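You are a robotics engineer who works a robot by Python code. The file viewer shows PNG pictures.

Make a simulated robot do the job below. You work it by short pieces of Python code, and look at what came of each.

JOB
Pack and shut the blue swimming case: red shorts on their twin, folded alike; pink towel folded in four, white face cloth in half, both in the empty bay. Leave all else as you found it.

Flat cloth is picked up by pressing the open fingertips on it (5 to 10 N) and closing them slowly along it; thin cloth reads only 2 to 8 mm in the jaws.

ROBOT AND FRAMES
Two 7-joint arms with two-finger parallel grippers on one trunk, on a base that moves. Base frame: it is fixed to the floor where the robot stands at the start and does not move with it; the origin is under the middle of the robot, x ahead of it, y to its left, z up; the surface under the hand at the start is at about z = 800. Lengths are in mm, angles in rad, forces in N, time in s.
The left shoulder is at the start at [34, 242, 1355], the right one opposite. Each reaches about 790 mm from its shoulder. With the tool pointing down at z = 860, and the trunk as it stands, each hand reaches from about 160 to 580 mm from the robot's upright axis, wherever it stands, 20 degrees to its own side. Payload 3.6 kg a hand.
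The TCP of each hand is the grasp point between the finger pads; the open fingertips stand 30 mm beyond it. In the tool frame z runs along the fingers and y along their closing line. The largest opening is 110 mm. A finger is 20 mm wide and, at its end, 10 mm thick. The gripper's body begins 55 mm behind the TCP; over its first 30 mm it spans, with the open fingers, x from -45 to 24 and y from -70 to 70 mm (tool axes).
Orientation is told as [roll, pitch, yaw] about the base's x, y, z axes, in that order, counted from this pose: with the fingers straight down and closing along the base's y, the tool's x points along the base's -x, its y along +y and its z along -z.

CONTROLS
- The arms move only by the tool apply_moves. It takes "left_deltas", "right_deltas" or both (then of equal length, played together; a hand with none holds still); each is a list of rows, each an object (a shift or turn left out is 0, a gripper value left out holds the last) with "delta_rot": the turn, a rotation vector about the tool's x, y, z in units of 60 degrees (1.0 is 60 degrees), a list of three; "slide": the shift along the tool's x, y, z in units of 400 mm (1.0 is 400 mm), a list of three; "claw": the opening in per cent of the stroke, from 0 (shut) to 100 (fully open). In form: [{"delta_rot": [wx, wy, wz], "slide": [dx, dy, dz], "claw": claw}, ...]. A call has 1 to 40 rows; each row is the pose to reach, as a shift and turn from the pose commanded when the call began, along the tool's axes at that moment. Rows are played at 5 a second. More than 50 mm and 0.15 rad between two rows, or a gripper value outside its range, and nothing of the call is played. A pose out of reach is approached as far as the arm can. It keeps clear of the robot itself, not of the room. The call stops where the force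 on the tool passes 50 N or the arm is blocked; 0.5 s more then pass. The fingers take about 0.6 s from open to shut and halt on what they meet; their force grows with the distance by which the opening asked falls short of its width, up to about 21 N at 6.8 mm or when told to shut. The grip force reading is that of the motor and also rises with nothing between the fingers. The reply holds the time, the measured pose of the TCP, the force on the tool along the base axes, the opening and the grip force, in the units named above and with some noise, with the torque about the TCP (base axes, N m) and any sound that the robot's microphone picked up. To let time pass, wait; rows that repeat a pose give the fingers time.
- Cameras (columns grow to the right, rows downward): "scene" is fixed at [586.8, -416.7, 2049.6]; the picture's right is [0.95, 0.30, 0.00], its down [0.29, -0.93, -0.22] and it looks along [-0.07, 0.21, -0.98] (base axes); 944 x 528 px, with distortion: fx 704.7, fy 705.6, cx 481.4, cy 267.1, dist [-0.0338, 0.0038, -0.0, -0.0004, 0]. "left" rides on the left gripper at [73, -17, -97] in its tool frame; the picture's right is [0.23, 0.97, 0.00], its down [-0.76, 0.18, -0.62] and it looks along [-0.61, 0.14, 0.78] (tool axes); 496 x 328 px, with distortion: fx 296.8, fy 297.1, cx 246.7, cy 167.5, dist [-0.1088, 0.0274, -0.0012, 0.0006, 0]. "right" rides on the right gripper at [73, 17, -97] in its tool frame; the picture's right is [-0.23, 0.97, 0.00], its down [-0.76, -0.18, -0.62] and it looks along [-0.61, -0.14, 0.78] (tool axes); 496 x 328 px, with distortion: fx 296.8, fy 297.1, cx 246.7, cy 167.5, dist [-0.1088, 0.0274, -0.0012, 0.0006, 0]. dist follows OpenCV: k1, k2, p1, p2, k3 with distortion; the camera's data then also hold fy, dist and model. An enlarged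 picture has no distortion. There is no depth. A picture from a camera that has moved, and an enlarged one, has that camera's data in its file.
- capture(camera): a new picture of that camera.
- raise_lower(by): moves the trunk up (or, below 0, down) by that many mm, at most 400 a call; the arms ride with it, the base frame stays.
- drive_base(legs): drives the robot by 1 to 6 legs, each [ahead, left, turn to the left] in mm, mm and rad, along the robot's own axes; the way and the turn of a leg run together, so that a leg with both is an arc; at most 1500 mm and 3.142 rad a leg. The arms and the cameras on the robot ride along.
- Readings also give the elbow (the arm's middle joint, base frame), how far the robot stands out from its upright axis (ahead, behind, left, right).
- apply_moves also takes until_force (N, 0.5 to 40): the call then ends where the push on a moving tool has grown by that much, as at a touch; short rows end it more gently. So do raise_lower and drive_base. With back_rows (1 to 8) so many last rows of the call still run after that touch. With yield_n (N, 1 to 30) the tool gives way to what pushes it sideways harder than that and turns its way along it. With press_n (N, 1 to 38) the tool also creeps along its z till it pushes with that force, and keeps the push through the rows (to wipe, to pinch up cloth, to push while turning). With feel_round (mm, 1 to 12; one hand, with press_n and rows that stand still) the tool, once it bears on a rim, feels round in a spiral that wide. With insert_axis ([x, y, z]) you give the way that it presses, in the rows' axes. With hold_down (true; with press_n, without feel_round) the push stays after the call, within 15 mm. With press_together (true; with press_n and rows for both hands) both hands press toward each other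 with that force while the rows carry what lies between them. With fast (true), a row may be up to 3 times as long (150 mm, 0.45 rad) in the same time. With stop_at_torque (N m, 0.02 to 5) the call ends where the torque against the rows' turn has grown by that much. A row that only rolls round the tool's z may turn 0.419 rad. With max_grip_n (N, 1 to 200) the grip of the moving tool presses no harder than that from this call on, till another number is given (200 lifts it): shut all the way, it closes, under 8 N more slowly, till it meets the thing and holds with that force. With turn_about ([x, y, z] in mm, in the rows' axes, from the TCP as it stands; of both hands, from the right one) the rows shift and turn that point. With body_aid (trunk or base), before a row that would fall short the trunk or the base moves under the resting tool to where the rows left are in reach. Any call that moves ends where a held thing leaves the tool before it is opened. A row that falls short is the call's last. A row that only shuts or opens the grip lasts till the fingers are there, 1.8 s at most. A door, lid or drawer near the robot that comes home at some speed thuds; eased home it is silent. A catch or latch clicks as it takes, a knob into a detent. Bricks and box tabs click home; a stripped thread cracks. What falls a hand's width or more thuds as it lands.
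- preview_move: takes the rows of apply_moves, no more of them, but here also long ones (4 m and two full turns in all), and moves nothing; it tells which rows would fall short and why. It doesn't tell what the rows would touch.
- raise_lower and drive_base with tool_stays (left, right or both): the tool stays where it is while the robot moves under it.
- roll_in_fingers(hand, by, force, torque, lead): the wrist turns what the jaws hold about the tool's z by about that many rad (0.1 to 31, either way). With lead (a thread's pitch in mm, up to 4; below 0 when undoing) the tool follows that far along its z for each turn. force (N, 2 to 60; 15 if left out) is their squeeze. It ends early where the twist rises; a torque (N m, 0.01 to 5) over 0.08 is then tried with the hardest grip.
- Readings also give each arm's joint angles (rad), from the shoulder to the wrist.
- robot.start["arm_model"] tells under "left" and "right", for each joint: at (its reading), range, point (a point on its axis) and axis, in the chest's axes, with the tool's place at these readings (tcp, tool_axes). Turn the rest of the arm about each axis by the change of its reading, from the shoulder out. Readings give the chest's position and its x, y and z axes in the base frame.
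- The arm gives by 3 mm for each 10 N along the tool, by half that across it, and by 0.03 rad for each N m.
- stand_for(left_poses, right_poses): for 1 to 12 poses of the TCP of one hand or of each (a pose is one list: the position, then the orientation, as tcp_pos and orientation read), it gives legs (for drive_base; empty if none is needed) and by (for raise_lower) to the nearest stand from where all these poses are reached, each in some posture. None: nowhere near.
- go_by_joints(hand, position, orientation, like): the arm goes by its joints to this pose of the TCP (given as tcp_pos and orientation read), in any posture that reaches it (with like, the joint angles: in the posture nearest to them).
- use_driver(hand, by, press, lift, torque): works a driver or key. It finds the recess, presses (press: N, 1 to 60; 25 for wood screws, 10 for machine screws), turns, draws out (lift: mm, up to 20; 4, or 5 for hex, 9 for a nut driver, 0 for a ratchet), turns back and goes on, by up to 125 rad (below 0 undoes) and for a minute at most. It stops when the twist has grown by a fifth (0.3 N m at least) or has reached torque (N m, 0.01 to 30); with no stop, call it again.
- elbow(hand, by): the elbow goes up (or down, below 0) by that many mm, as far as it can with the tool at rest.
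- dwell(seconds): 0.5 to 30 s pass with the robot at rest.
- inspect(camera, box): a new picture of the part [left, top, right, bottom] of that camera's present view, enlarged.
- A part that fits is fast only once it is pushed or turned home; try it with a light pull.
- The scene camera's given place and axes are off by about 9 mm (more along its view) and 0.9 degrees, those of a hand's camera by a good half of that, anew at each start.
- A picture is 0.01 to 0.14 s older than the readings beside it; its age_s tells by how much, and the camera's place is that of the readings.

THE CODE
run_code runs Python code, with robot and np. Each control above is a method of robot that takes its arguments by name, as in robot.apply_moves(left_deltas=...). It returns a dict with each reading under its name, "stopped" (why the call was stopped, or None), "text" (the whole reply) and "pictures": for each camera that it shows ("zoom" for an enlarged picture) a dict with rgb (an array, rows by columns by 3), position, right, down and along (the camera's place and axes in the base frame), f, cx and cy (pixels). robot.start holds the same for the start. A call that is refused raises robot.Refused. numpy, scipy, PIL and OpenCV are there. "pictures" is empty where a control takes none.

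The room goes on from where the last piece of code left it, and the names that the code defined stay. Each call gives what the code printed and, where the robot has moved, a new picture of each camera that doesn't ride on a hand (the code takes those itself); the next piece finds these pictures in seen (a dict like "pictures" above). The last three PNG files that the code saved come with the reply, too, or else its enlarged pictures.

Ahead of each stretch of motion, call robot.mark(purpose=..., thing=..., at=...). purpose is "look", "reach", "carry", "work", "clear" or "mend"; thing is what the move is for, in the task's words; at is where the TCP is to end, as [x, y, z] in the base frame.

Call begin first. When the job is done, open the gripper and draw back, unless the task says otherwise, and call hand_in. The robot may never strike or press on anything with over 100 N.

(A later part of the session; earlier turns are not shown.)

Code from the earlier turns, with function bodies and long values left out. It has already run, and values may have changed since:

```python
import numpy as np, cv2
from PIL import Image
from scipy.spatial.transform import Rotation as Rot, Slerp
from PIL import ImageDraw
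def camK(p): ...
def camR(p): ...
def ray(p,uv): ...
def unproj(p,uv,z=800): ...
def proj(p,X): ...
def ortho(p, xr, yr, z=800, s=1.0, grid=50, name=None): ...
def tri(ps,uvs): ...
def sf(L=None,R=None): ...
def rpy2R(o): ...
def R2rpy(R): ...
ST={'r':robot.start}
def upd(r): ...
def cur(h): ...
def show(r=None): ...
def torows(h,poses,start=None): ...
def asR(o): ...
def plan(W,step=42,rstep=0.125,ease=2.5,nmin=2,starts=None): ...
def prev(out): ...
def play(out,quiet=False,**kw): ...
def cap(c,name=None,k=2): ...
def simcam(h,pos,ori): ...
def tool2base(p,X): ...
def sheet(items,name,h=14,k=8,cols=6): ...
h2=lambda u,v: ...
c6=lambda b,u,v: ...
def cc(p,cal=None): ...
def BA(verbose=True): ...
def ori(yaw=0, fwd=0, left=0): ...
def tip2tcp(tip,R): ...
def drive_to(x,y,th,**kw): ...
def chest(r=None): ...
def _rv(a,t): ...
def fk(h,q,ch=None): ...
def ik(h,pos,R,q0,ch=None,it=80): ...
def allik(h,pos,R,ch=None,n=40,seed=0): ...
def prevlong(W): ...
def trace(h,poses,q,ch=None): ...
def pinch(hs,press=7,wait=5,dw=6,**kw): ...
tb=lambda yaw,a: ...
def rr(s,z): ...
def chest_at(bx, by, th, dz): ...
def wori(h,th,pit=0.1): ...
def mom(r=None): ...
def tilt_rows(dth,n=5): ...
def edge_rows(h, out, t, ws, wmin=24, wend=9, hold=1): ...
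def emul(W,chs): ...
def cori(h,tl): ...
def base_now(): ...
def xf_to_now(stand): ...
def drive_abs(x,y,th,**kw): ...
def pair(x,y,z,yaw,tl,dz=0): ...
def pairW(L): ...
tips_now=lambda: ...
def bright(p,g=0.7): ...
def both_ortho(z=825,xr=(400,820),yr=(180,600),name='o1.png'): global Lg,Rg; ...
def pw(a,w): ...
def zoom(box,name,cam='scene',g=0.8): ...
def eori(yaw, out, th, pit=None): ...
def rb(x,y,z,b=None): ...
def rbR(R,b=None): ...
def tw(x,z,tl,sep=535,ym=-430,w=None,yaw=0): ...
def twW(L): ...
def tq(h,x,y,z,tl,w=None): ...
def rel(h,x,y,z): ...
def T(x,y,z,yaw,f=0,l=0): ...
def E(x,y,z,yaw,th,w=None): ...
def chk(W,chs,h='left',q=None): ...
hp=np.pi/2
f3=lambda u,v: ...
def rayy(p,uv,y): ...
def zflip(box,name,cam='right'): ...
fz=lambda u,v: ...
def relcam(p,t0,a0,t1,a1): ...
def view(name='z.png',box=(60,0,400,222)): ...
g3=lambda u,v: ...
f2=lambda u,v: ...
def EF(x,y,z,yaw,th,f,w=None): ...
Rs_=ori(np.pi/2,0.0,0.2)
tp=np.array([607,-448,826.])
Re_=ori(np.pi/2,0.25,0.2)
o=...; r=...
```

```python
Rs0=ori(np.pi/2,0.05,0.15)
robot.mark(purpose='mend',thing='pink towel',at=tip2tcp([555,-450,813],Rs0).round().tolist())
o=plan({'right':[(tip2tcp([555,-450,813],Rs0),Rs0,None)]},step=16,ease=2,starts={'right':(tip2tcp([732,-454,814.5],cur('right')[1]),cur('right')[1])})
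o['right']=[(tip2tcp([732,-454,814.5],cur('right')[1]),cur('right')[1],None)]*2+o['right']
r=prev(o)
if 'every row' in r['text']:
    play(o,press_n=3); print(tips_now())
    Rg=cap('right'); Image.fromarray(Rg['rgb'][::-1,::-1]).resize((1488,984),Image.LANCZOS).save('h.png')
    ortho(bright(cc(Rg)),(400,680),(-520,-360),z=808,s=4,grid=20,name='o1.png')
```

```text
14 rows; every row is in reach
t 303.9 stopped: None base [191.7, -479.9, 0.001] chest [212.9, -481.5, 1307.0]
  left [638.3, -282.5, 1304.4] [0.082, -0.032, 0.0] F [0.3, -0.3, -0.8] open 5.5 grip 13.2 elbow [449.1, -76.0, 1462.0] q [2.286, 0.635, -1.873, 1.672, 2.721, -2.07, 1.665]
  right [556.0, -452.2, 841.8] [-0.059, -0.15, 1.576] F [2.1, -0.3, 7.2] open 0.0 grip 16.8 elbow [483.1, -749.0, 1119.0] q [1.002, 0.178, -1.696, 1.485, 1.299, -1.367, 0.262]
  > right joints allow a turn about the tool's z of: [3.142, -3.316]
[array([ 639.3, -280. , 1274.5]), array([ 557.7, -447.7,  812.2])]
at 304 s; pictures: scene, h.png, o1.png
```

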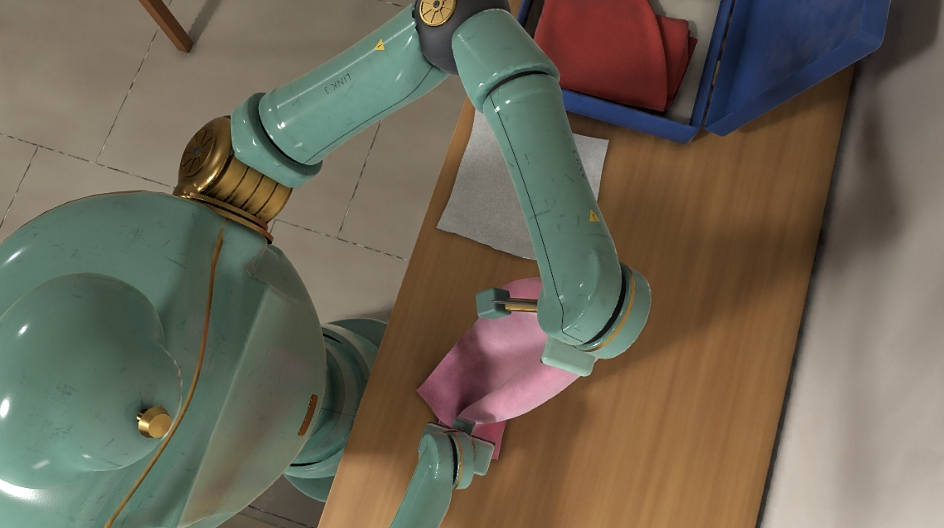

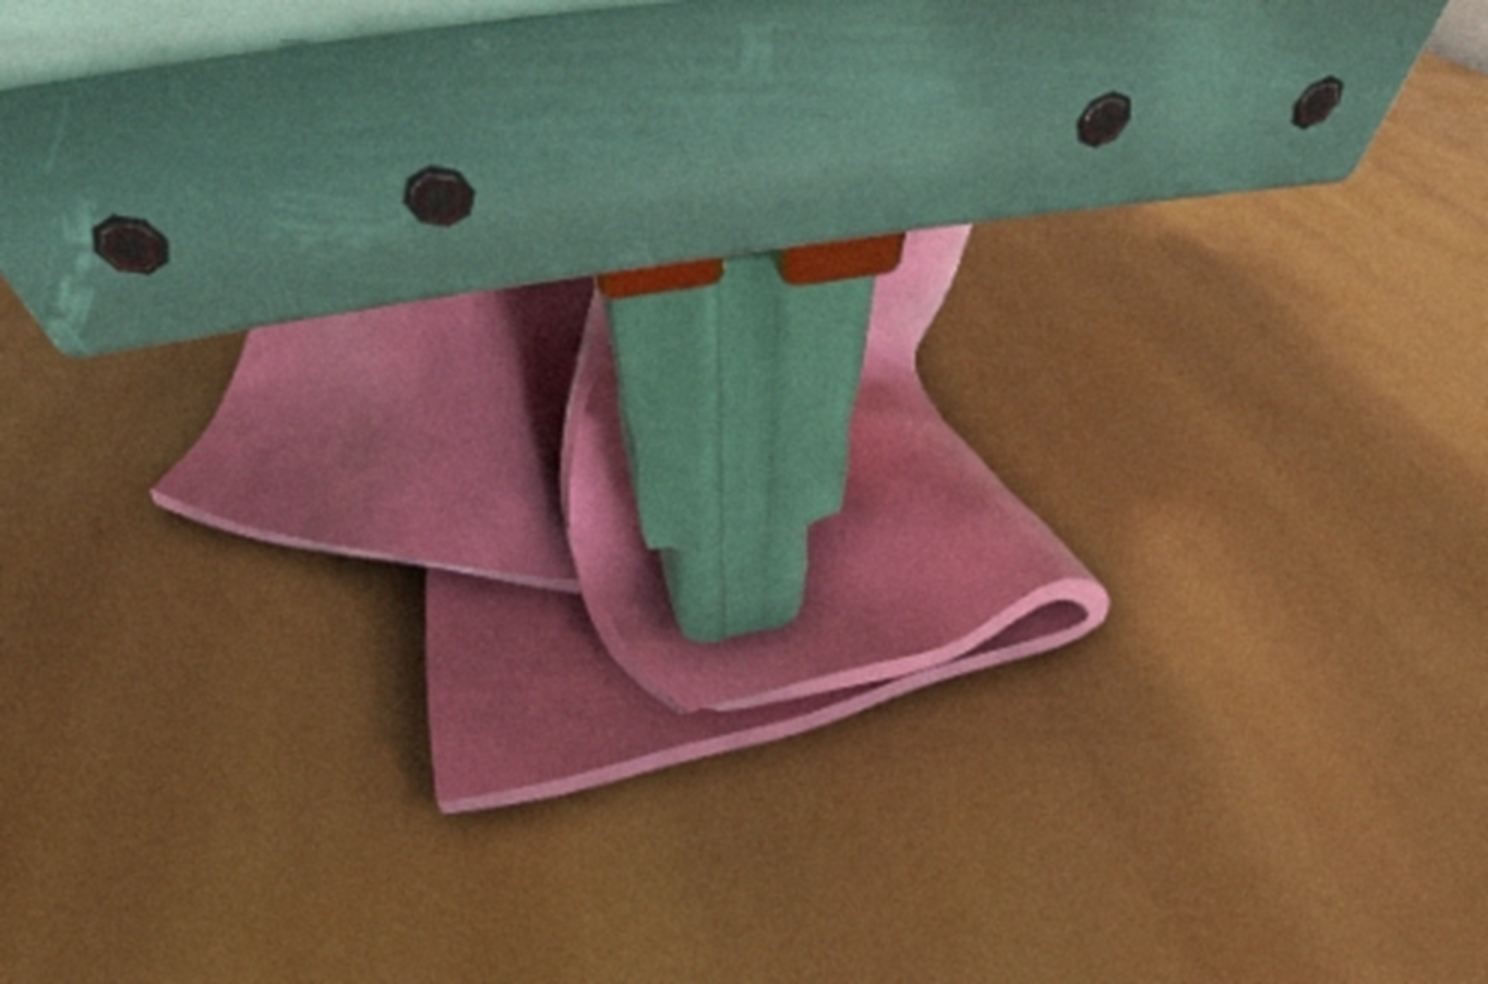

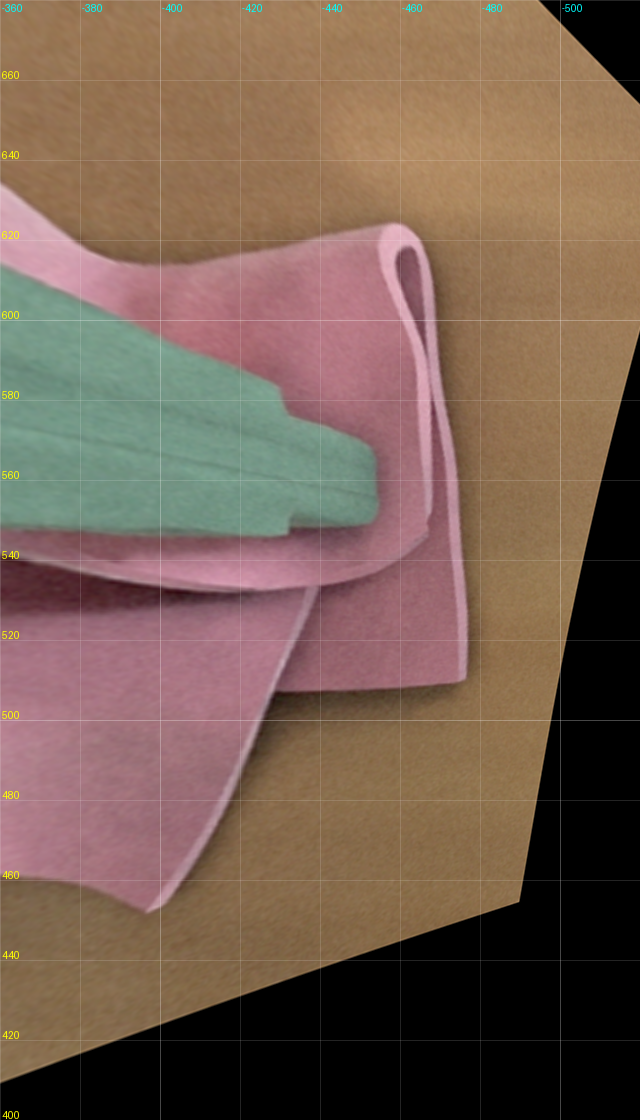

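```python
outR=np.array([-1.,0,0])
Rf=ori(np.pi/2,0.018,0.08)
robot.mark(purpose='mend',thing='pink towel',at=tip2tcp([590,-452,809],Rf).round().tolist())
o=plan({'right':[(tip2tcp([558,-451,832],Rf),Rf,4),(tip2tcp([562,-453,834],Rf),Rf,66),(tip2tcp([563,-453,826],Rf),Rf,70),(tip2tcp([563,-453,811],Rf),Rf,70)]},step=9,ease=1.5)
# give the fingers time at the top
rows=[(tip2tcp([558,-450,824],Rf),Rf,0),(tip2tcp([560,-452,834],Rf),Rf,15),(tip2tcp([562,-453,835],Rf),Rf,50),(tip2tcp([563,-453,833],Rf),Rf,70),(tip2tcp([563,-453,827],Rf),Rf,70),(tip2tcp([563,-453,818],Rf),Rf,70),(tip2tcp([563,-453,811],Rf),Rf,70)]
r=prev({'right':rows})
if 'every row' in r['text']:
    play({'right':rows},quiet=True)
    r=upd(robot.apply_moves(right_deltas=[{}]*4,press_n=5)); show(); mom(); print(tips_now())
    Rg=cap('right'); Image.fromarray(Rg['rgb'][::-1,::-1]).resize((1488,984),Image.LANCZOS).save('h.png')
```

```text
7 rows; every row is in reach
t 307.3 stopped: None base [191.7, -479.9, 0.001] chest [212.5, -481.5, 1307.1]
  left [637.9, -282.5, 1304.5] [0.082, -0.032, 0.0] F [0.1, -0.3, -0.7] open 5.5 grip 13.0 elbow [449.1, -76.0, 1462.0] q [2.286, 0.635, -1.873, 1.672, 2.721, -2.07, 1.665]
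  right [560.7, -456.1, 837.6] [-0.018, -0.077, 1.569] F [-0.2, -0.1, 4.3] open 69.7 grip 0.2 elbow [486.8, -734.9, 1121.9] q [1.018, 0.133, -1.702, 1.401, 1.391, -1.436, 0.243]
  > right joints allow a turn about the tool's z of: [2.793, -3.142]
   moments [-0.01, 0.02, -0.01] [0.02, -0.19, 0.0]
[array([ 638.9, -280. , 1274.6]), array([ 561.2, -453.8,  807.7])]
at 308 s; pictures: scene, h.png
```

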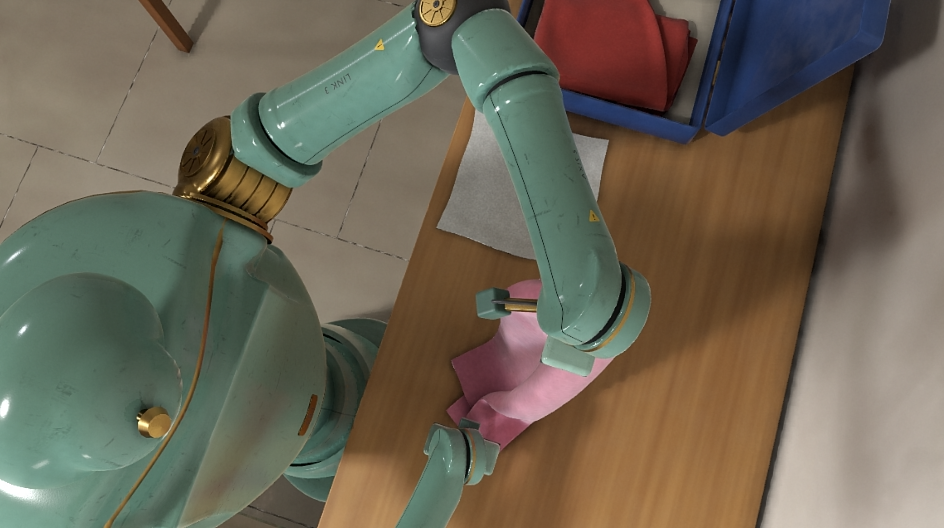

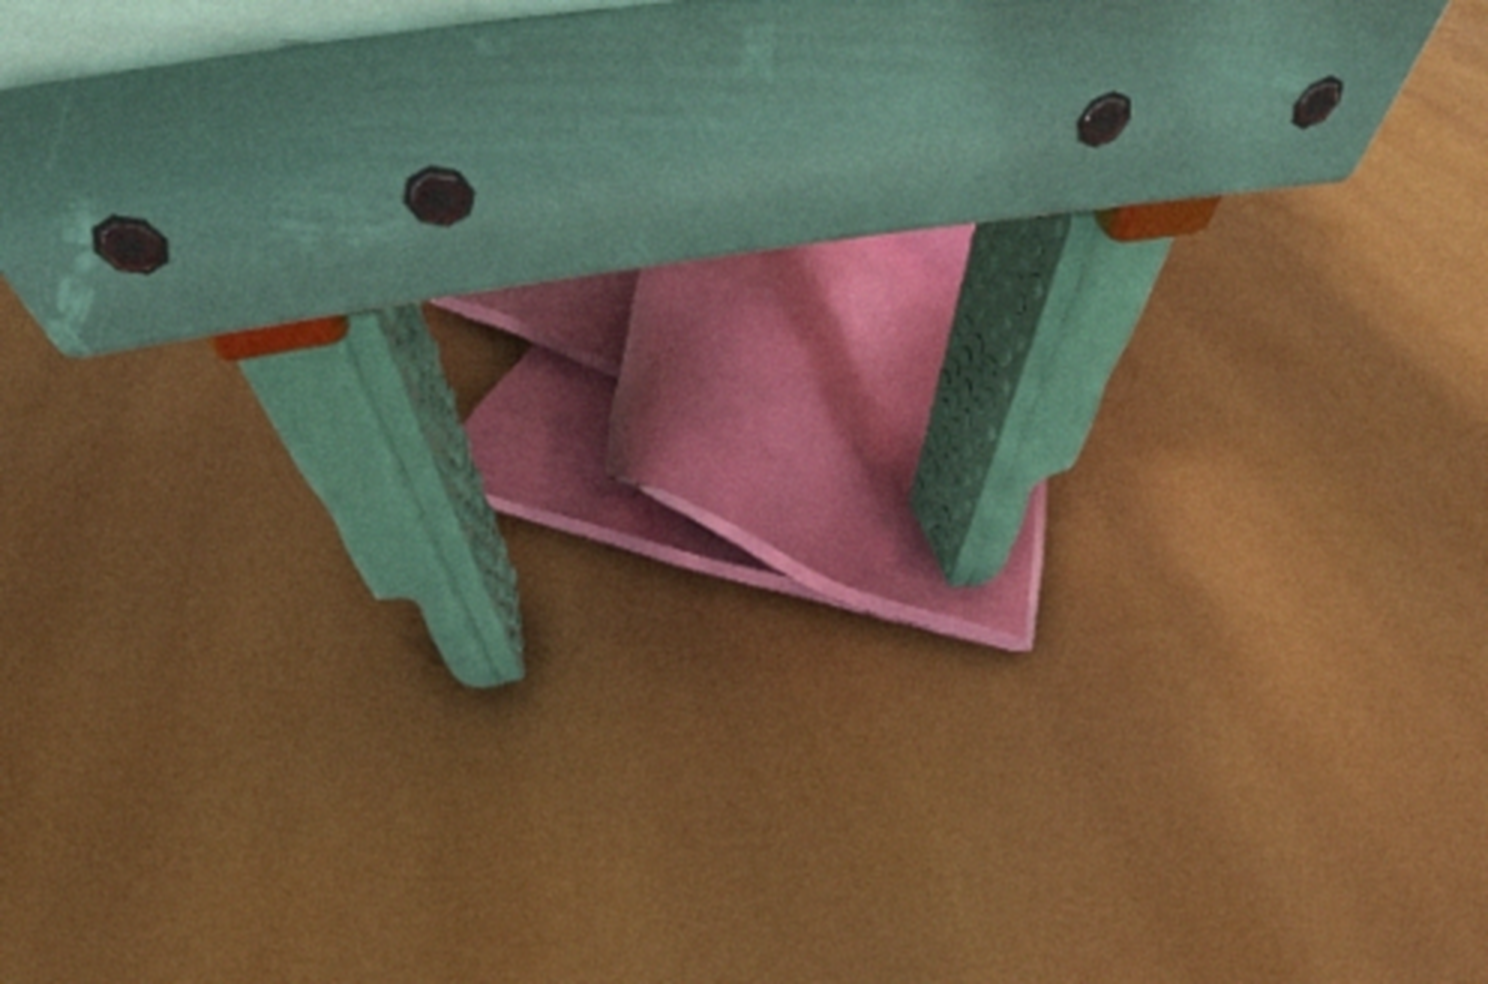

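```python
def fingers(I,h,xr,yr,s):
    D=ImageDraw.Draw(I); p,R=cur(h); w=ST['r'][h+'_opening']
    for sg in (-1,1):
        P=[p+R@[a,sg*(w/2+b),30] for a,b in ((-10,0),(10,0),(10,10),(-10,10))]
        D.polygon([((yr[1]-q[1])*s,(xr[1]-q[0])*s) for q in P],outline=(0,255,0))
    return I
xr,yr=(460,700),(-500,-320)
a=fingers(ortho(bright(cc(Rg)),xr,yr,z=807,s=4,grid=20),'right',xr,yr,4)
Zs=zoom([410,330,610,470],'z2.png','scene')
b=fingers(ortho(cc(Zs),xr,yr,z=812,s=4,grid=20),'right',xr,yr,4)
Image.fromarray(np.hstack([np.array(a),np.array(b)])).save('o1.png')
```

```text
at 308 s; pictures: z2.png, o1.png
```

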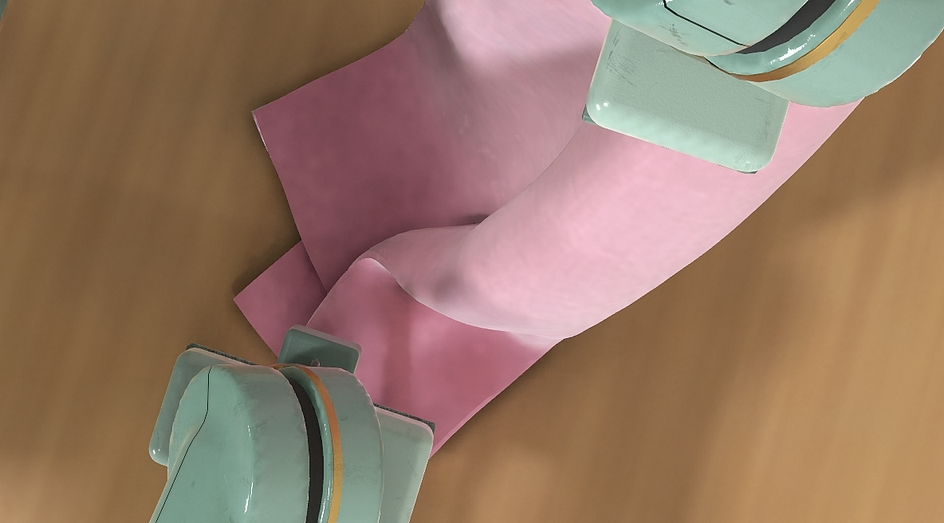

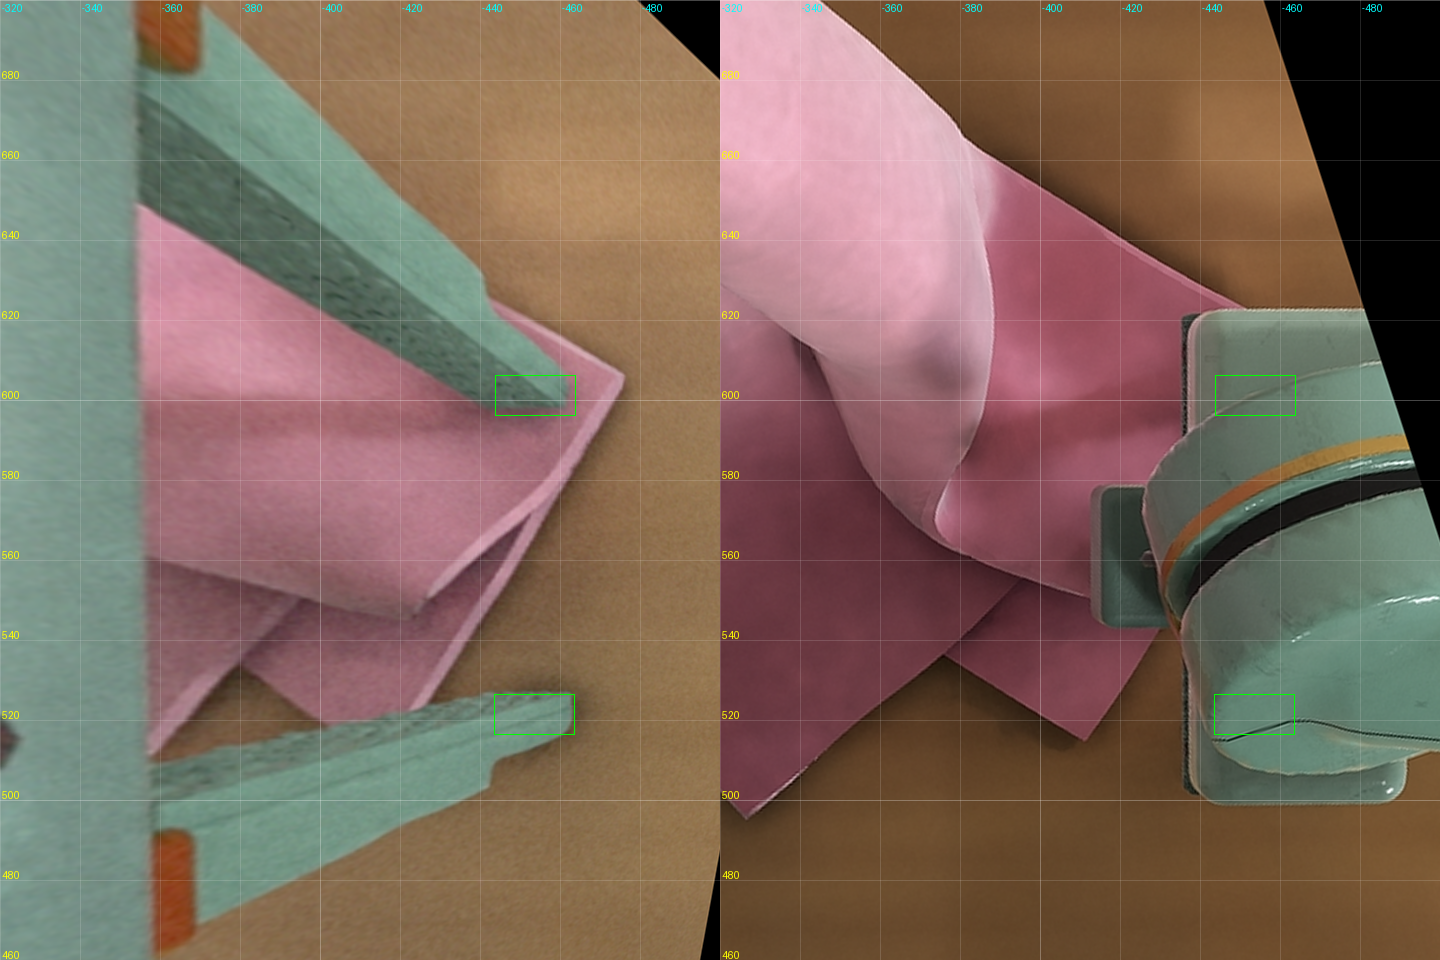

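```python
al=np.array([-0.82,0.57,0]); al/=np.linalg.norm(al); inn=np.array([al[1],-al[0],0])
yw=np.pi/2-np.arctan2(al[1],-al[0])
def lean(R,d,a): return Rot.from_rotvec(np.cross([0,0,-1.],d)*a).as_matrix()@R
Rf=lean(eori(yw,al,0.012),inn,0.13); print(Rf[:,2],Rf[:,1])
c0=np.array([606,-476,0.])+al*(24+35)+inn*20
robot.mark(purpose='mend',thing='pink towel',at=tip2tcp([c0[0],c0[1],809],Rf).round().tolist())
o=plan({'right':[(tip2tcp([561,-453,818],ori(hp-0.03,0.018,0.09)),ori(hp-0.03,0.018,0.09),None),(tip2tcp([c0[0],c0[1],821],Rf),Rf,None),(tip2tcp([c0[0],c0[1],812],Rf),Rf,None)]},step=9,rstep=0.13,ease=1.5)
r=prev(o)
if 'every row' in r['text']:
    play(o,quiet=True)
    r=upd(robot.apply_moves(right_deltas=[{}]*4,press_n=5)); show(); mom(); print(tips_now())
    Rg=cap('right'); Image.fromarray(Rg['rgb'][::-1,::-1]).resize((1488,984),Image.LANCZOS).save('h.png')
```

```text
[ 0.1  0.1 -1. ] [-0.8  0.6 -0. ]
8 rows; every row is in reach
t 311.5 stopped: None base [191.7, -479.9, 0.001] chest [212.8, -481.4, 1307.0]
  left [638.2, -282.4, 1304.4] [0.082, -0.032, 0.0] F [0.3, -0.3, -0.6] open 5.5 grip 13.7 elbow [449.1, -76.0, 1462.0] q [2.286, 0.635, -1.873, 1.672, 2.721, -2.07, 1.665]
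  right [566.9, -428.7, 838.3] [-0.011, -0.124, 0.967] F [-0.7, -0.4, 3.5] open 69.7 grip 0.0 elbow [478.9, -714.0, 1111.9] q [0.972, 0.066, -1.651, 1.347, 1.292, -1.45, 0.86]
  > right joints allow a turn about the tool's z of: [2.443, -3.84]
   moments [-0.01, 0.04, 0.0] [-0.09, -0.07, -0.02]
[array([ 639.2, -279.9, 1274.5]), array([ 569.3, -425.8,  808.5])]
at 312 s; pictures: scene, h.png
```

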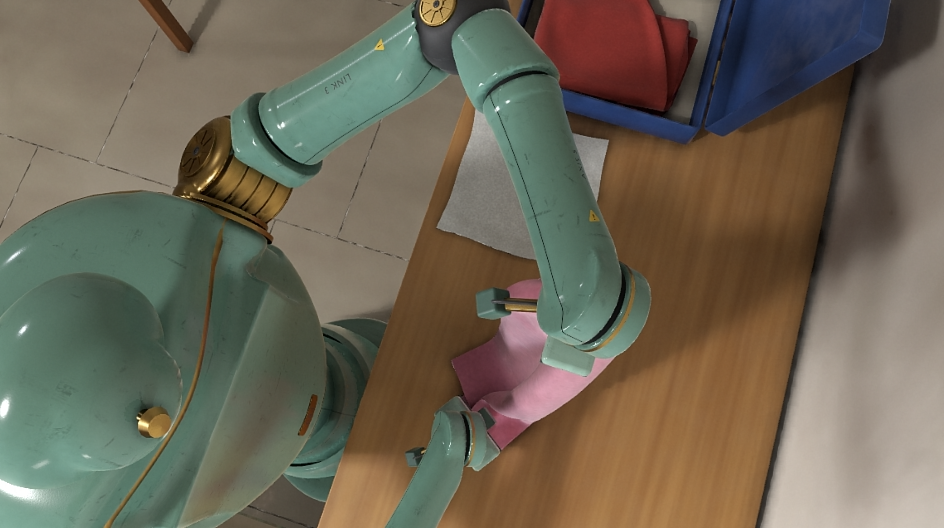

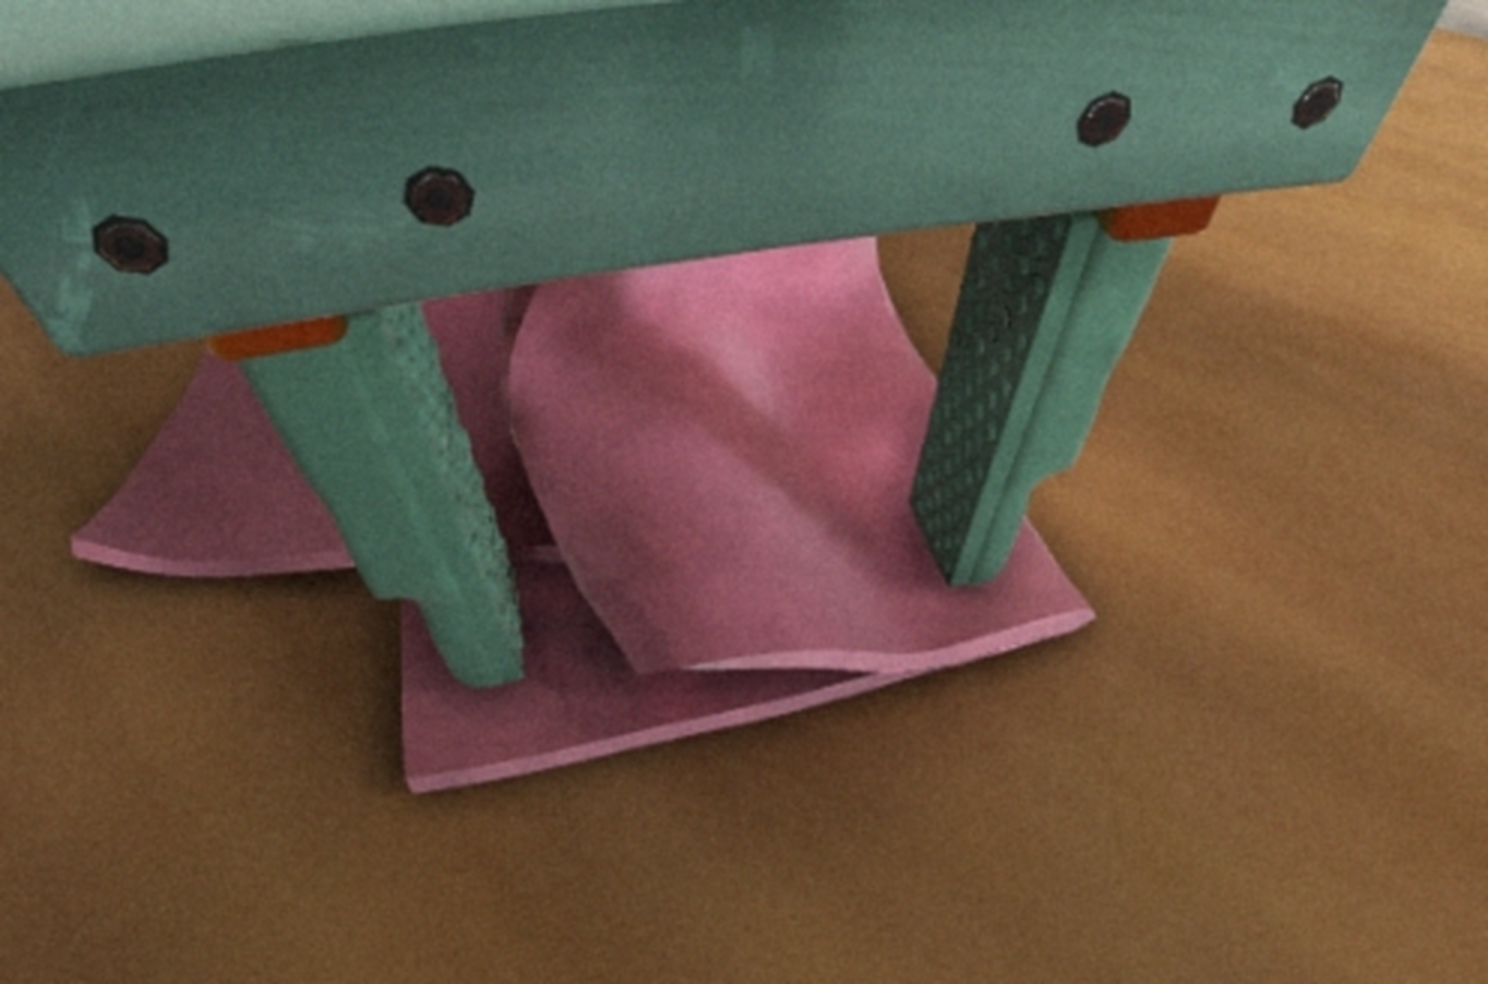

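```python
p,R=cur('right'); w0=ST['r']['right_opening']; sg=np.sign(R[:,1]@al); ax=np.cross(al,[0,0,-1.])
piv=p+R@[0,-sg*w0/2,30]; rows=[]
for w in [66,59,52,45,38,31,24,17,10,4,0,0]:
    dth=-0.012-1.5/(max(w,24)+10)
    Rn=Rot.from_rotvec(ax*dth).as_matrix()@R
    rows.append((piv-Rn@[0,-sg*max(w,7)/2,30],Rn,w))
r=play({'right':rows},press_n=4.5); mom(); print(tips_now())
Rg=cap('right'); Image.fromarray(Rg['rgb'][::-1,::-1]).resize((1488,984),Image.LANCZOS).save('h.png')
```

```text
t 314.4 stopped: None base [191.7, -479.9, 0.001] chest [212.5, -481.4, 1307.0]
  left [637.9, -282.3, 1304.5] [0.082, -0.032, 0.0] F [0.4, -0.3, -0.7] open 5.5 grip 13.6 elbow [449.1, -76.0, 1462.0] q [2.286, 0.635, -1.873, 1.672, 2.721, -2.07, 1.665]
  right [593.2, -446.6, 839.1] [0.054, -0.131, 0.962] F [-1.3, -0.3, 5.4] open 13.9 grip 18.7 elbow [482.2, -727.1, 1116.0] q [0.981, 0.11, -1.593, 1.285, 1.37, -1.391, 0.693]
  > right joints allow a turn about the tool's z of: [2.618, -3.665]
   moments [-0.01, 0.05, 0.01] [0.02, 0.0, 0.01]
[array([ 638.9, -279.8, 1274.6]), array([ 594.1, -442.5,  809.4])]
at 314 s; pictures: scene, h.png
```

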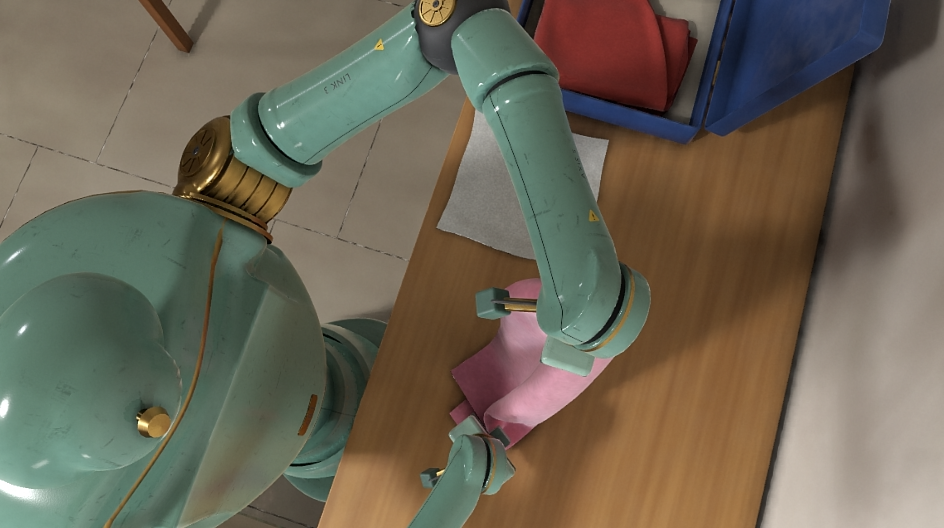

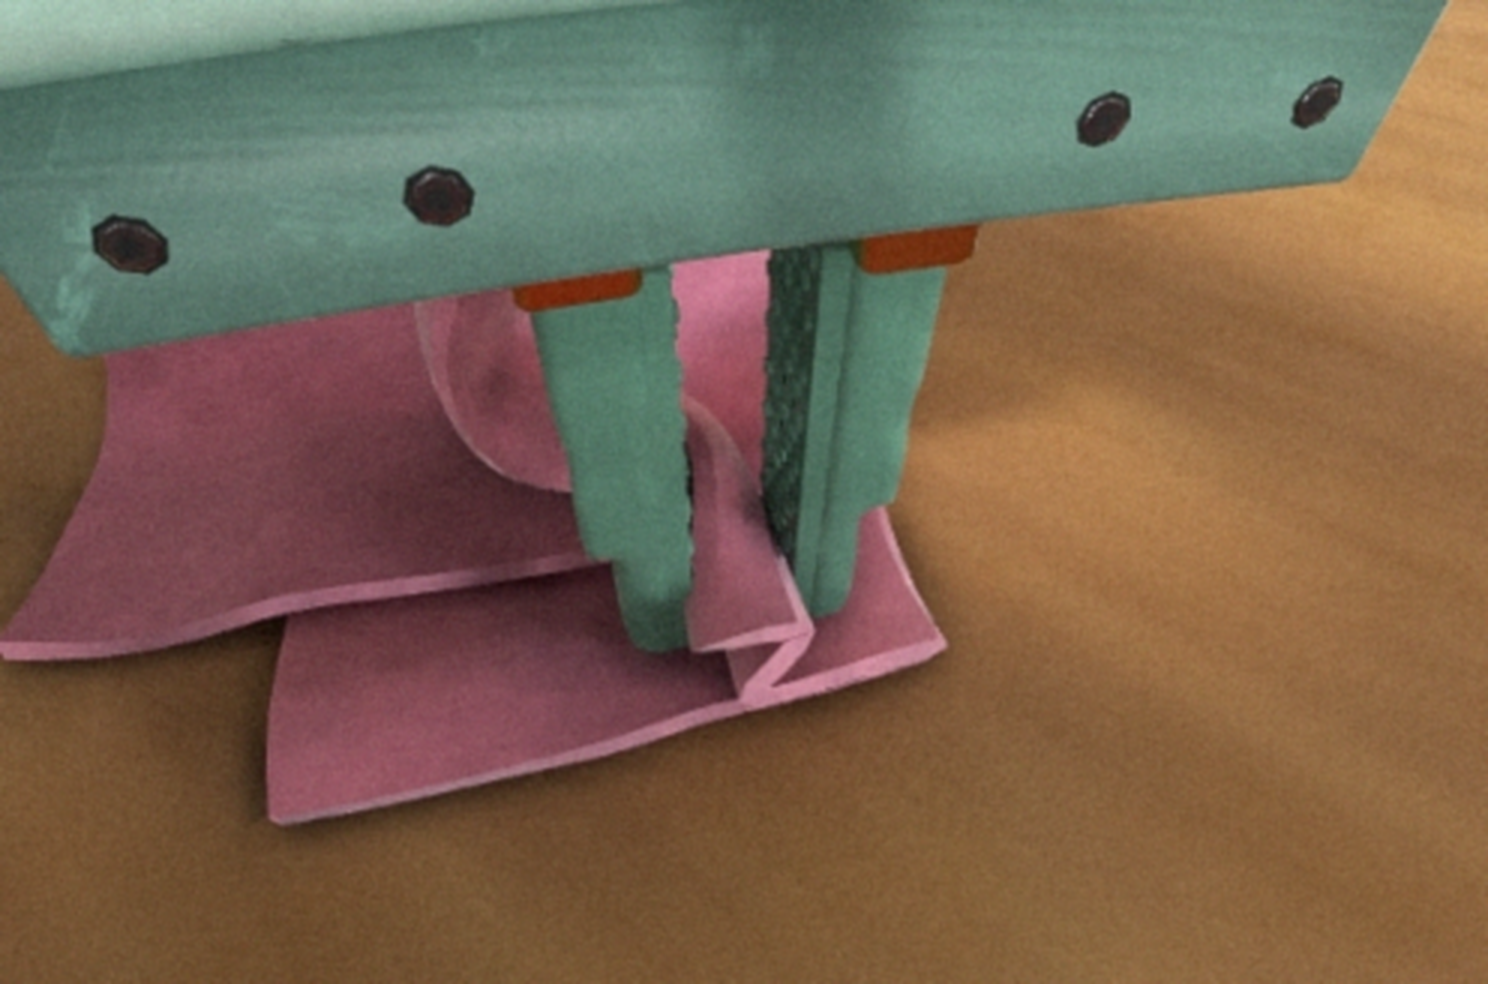

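```python
R1=ori(1.25,0.05,0.1); R2=ori(hp,0.15,0.1)
robot.mark(purpose='mend',thing='pink towel',at=tip2tcp([700,-485,832],R2).round().tolist())
o=plan({'right':[(tip2tcp([600,-455,855],ori(1.05,0.02,0.12)),ori(1.05,0.02,0.12),None),(tip2tcp([640,-475,866],R1),R1,None),(tip2tcp([700,-485,834],R2),R2,None)]},step=14,ease=2)
r=prev(o)
if 'every row' in r['text']:
    play(o); print(tips_now())
    Rg=cap('right'); Image.fromarray(Rg['rgb'][::-1,::-1]).resize((1488,984),Image.LANCZOS).save('h.png')
    Zs=zoom([420,330,680,500],'z2.png','scene')
```

```text
13 rows; every row is in reach
t 317.5 stopped: None base [191.7, -479.9, 0.001] chest [213.0, -481.4, 1307.0]
  left [638.4, -282.4, 1304.4] [0.082, -0.032, 0.0] F [0.3, -0.3, -0.7] open 5.5 grip 13.5 elbow [449.1, -76.0, 1462.0] q [2.286, 0.635, -1.873, 1.672, 2.721, -2.07, 1.665]
  right [696.5, -489.4, 861.2] [-0.15, -0.091, 1.576] F [-0.3, -0.4, 0.1] open 13.7 grip 18.5 elbow [500.9, -723.9, 1142.9] q [1.08, 0.098, -1.539, 1.045, 1.382, -1.332, -0.152]
  > right joints allow a turn about the tool's z of: [3.142, -2.793]
[array([ 639.4, -279.9, 1274.5]), array([ 701. , -486.7,  831.7])]
at 318 s; pictures: scene, h.png, z2.png
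```

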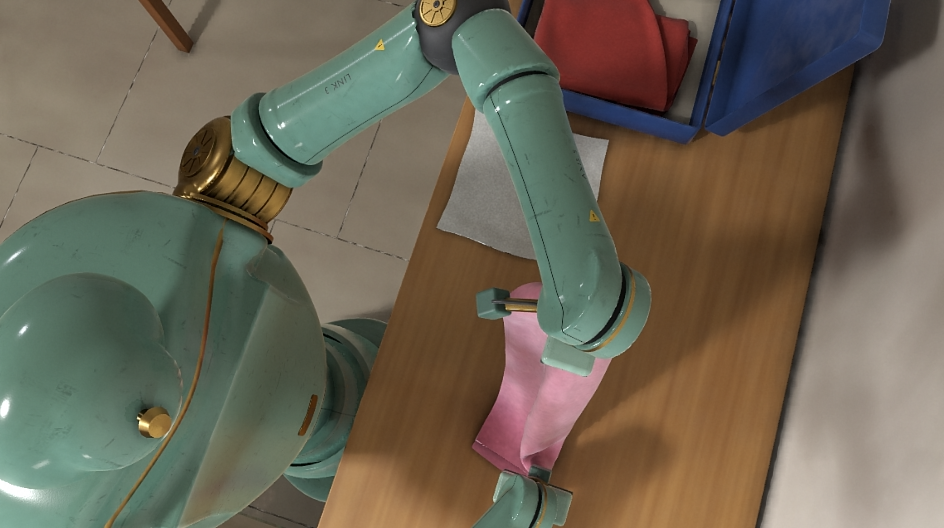

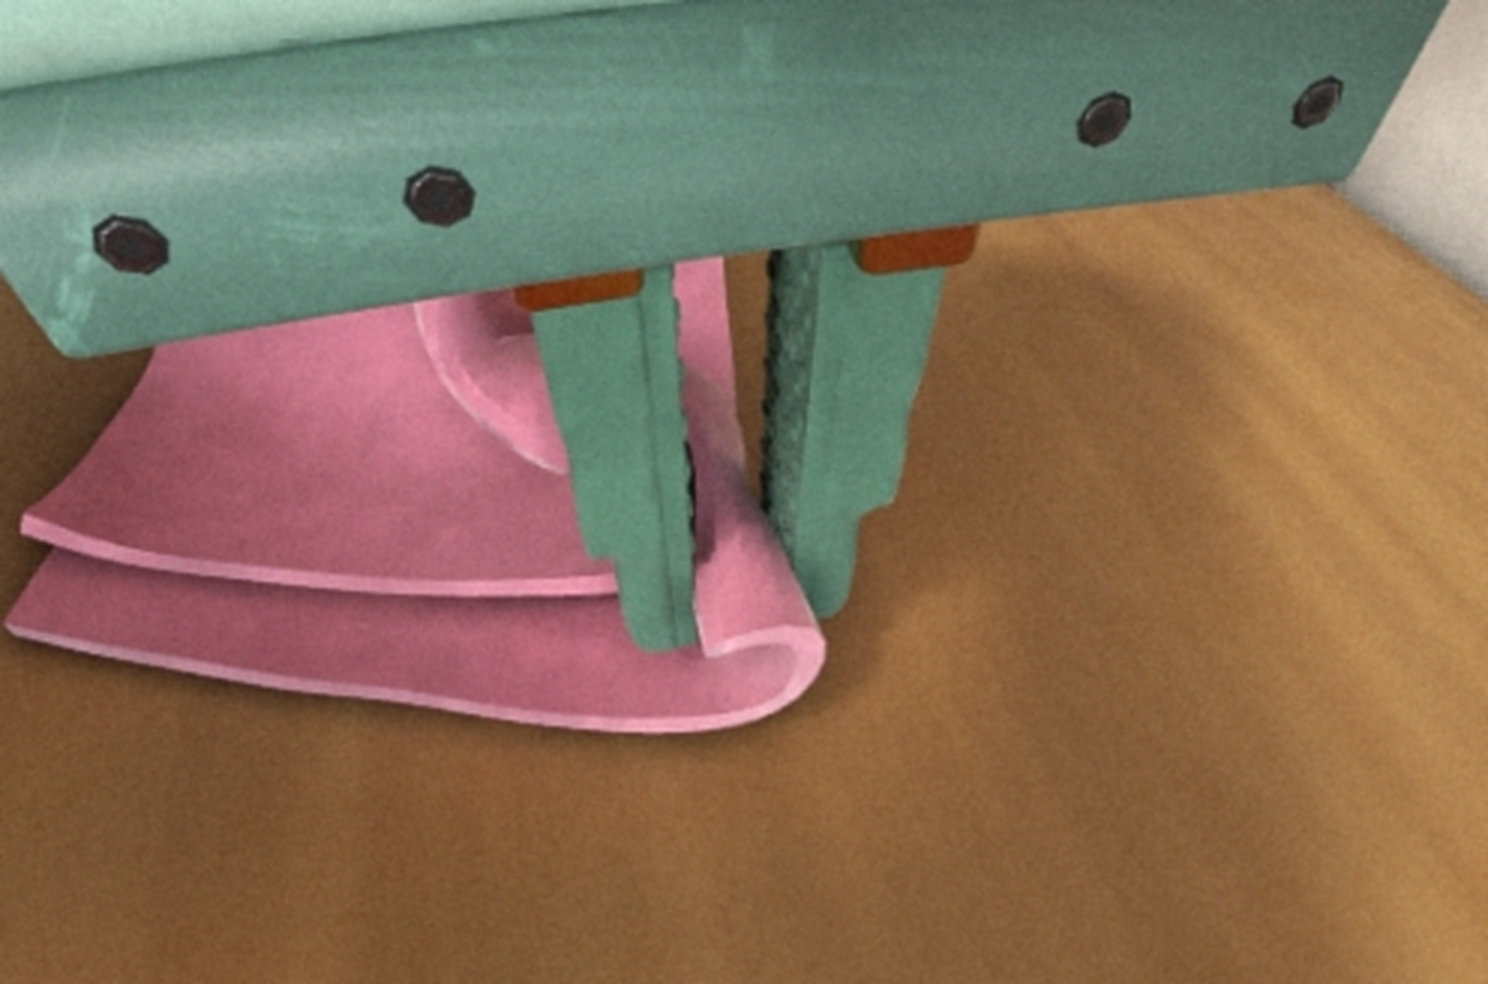

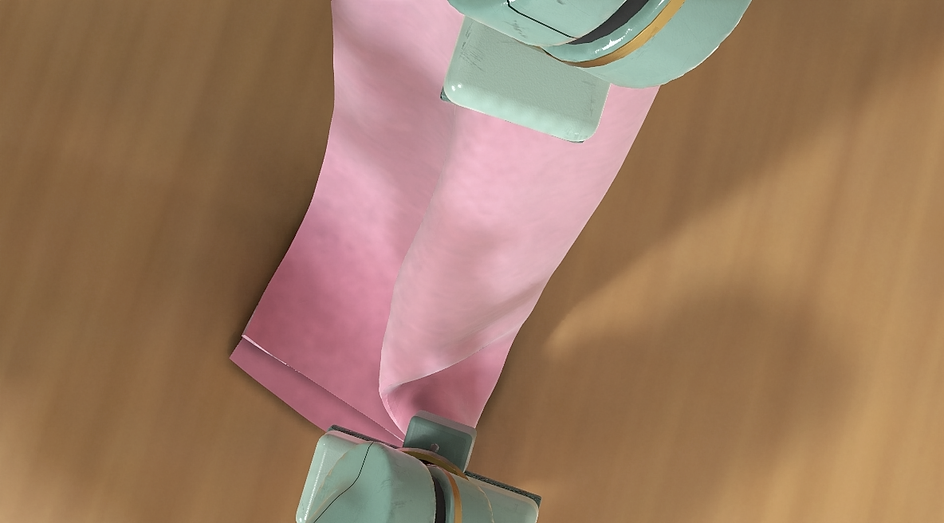

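```python
W=[EF(640,-232,1285,0.85,0.35,0.05)]
robot.mark(purpose='mend',thing='pink towel',at=W[-1][0].round().tolist())
o=plan({'left':W},step=20,rstep=0.11,ease=2)
r=prev(o)
if 'every row' in r['text']:
    play(o); print(tips_now())
    Rg=cap('right'); Lg=cap('left')
    Image.fromarray(np.hstack([Lg['rgb'],Rg['rgb'][::-1,::-1]])).resize((1984,656),Image.LANCZOS).save('h.png')
    Zs=zoom([400,270,720,500],'z2.png','scene')
```

```text
10 rows; every row is in reach
t 320.8 stopped: None base [191.7, -479.9, 0.001] chest [213.0, -481.3, 1307.0]
  left [631.5, -225.8, 1312.8] [-0.385, -0.031, 0.85] F [0.3, -0.5, -0.6] open 5.0 grip 12.5 elbow [372.1, 13.9, 1424.9] q [2.382, 1.031, -1.895, 1.922, 2.44, -1.644, 2.206]
  right [696.3, -489.1, 861.3] [-0.15, -0.091, 1.574] F [-0.2, -0.1, 0.2] open 13.7 grip 18.9 elbow [500.9, -723.9, 1142.9] q [1.08, 0.098, -1.539, 1.045, 1.382, -1.332, -0.152]
  > left joints allow a turn about the tool's z of: [6.109, -1.047]
[array([ 640.5, -232.6, 1285. ]), array([ 700.8, -486.4,  831.8])]
at 322 s; pictures: scene, h.png, z2.png
```

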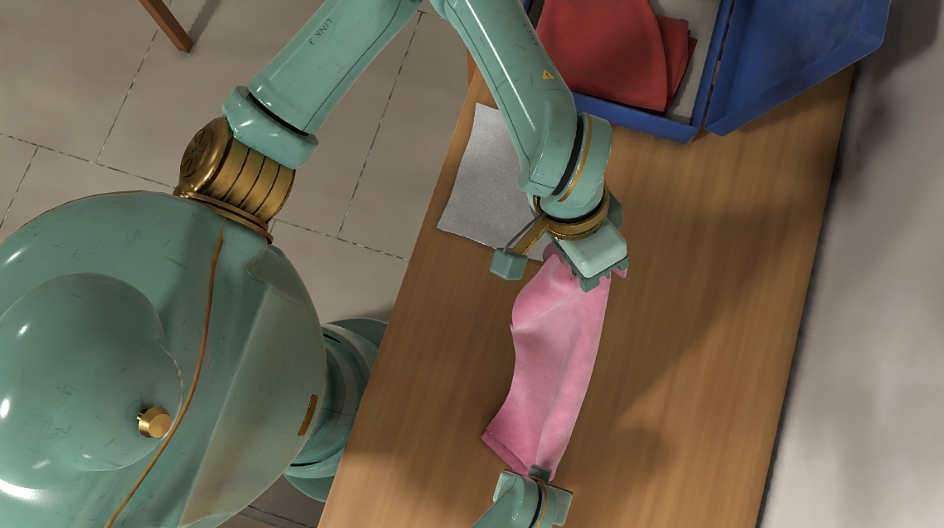

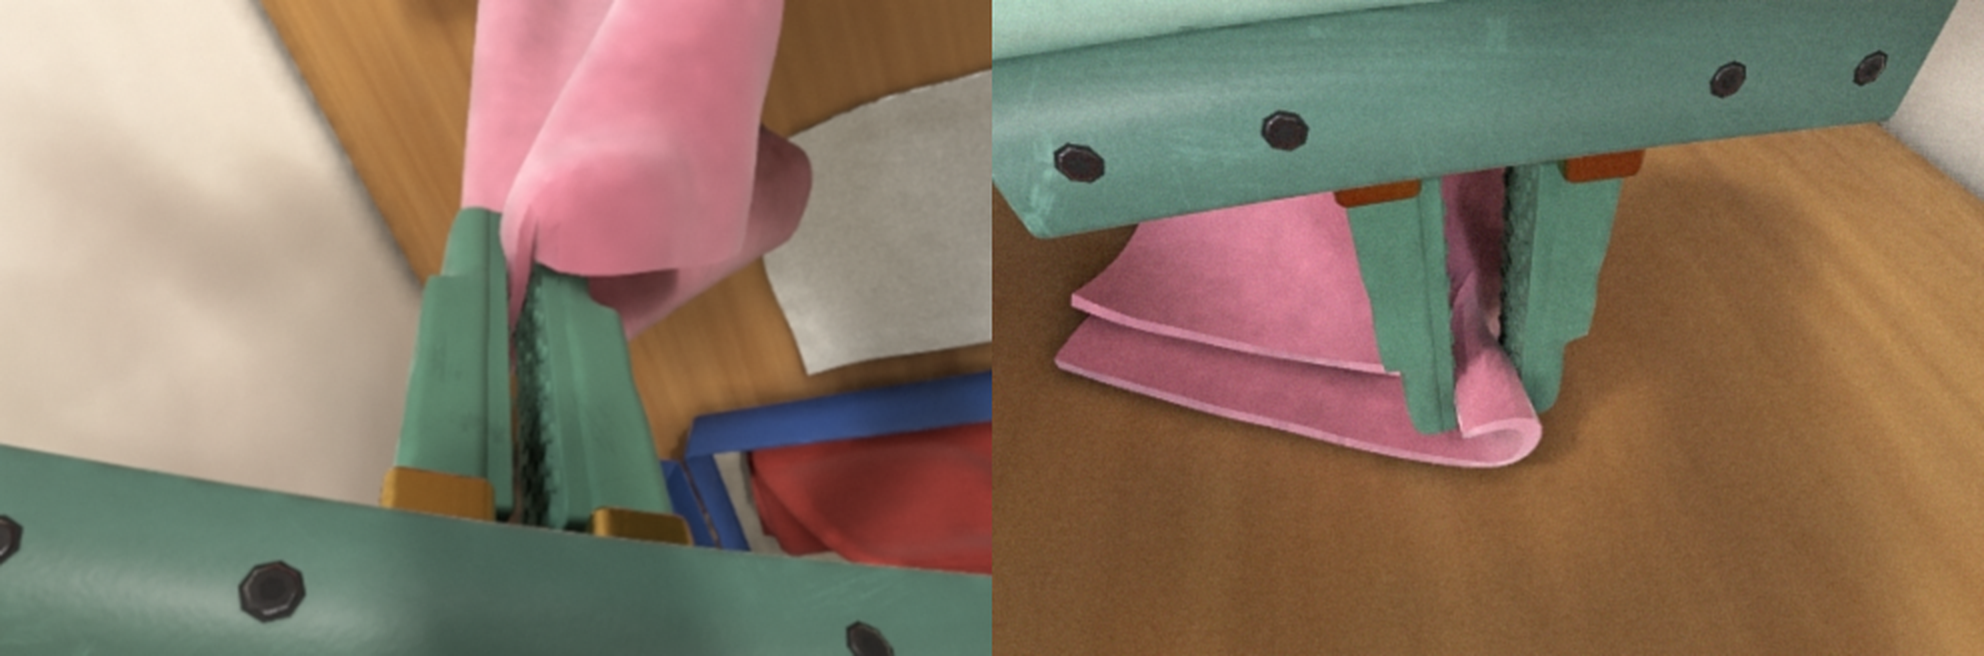

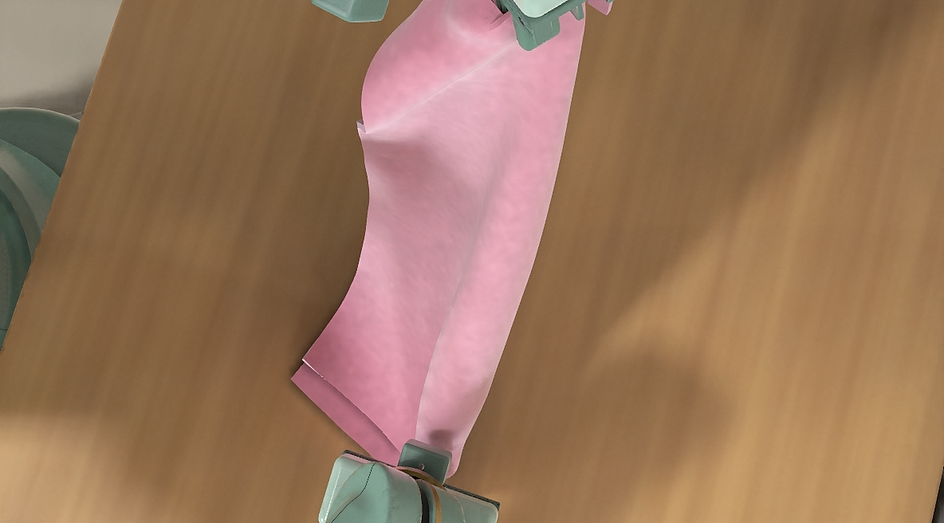

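```python
R2=cur('right')[1]
o=plan({'right':[(tip2tcp([706,-487,812],R2),R2,None)],'left':[EF(645,-232,1262,0.85,0.35,0.05)]},step=10,ease=1.5)
robot.mark(purpose='mend',thing='pink towel',at=tip2tcp([745,-487,816],R2).round().tolist())
play(o,quiet=True)
r=upd(robot.apply_moves(right_deltas=[{}]*3,press_n=4)); print(tips_now()[1],r['right_ft_force'])
p,R=cur('right'); w0=ST['r']['right_opening']; sg=np.sign(R[:,1]@[-1,0,0]); piv=p+R@[0,sg*w0/2,30]
rows=[(piv-R@[0,sg*w/2,30],R,w) for w in (20,32,46,60,74,88,96,96)]
r=prev({'right':rows})
if 'every row' in r['text']:
    play({'right':rows},press_n=4); mom(); print(tips_now())
    Rg=cap('right'); Image.fromarray(Rg['rgb'][::-1,::-1]).resize((1488,984),Image.LANCZOS).save('h.png')
    Zs=zoom([400,270,720,500],'z2.png','scene')
```

```text
[ 706.6 -486.4  809. ] [0.0, -0.3, 1.1]
8 rows; every row is in reach
t 326.4 stopped: None base [191.7, -479.9, 0.001] chest [212.9, -481.4, 1307.0]
  left [635.4, -225.0, 1289.8] [-0.384, -0.033, 0.848] F [0.3, -0.5, -0.5] open 5.0 grip 12.9 elbow [374.0, 16.9, 1413.9] q [2.33, 1.047, -1.902, 1.95, 2.372, -1.593, 2.189]
  right [742.2, -489.2, 843.7] [-0.145, -0.096, 1.576] F [-0.5, 0.0, 1.5] open 96.4 grip 0.3 elbow [496.1, -657.1, 1148.9] q [1.082, -0.117, -1.452, 0.525, 1.431, -1.199, -0.531]
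  > right joints allow a turn about the tool's z of: [3.491, -2.443]
   moments [0.08, 0.07, -0.02] [0.02, 0.09, 0.01]
[array([ 644.4, -231.7, 1262. ]), array([ 746.5, -486.3,  814.2])]
at 327 s; pictures: scene, h.png, z2.png
```

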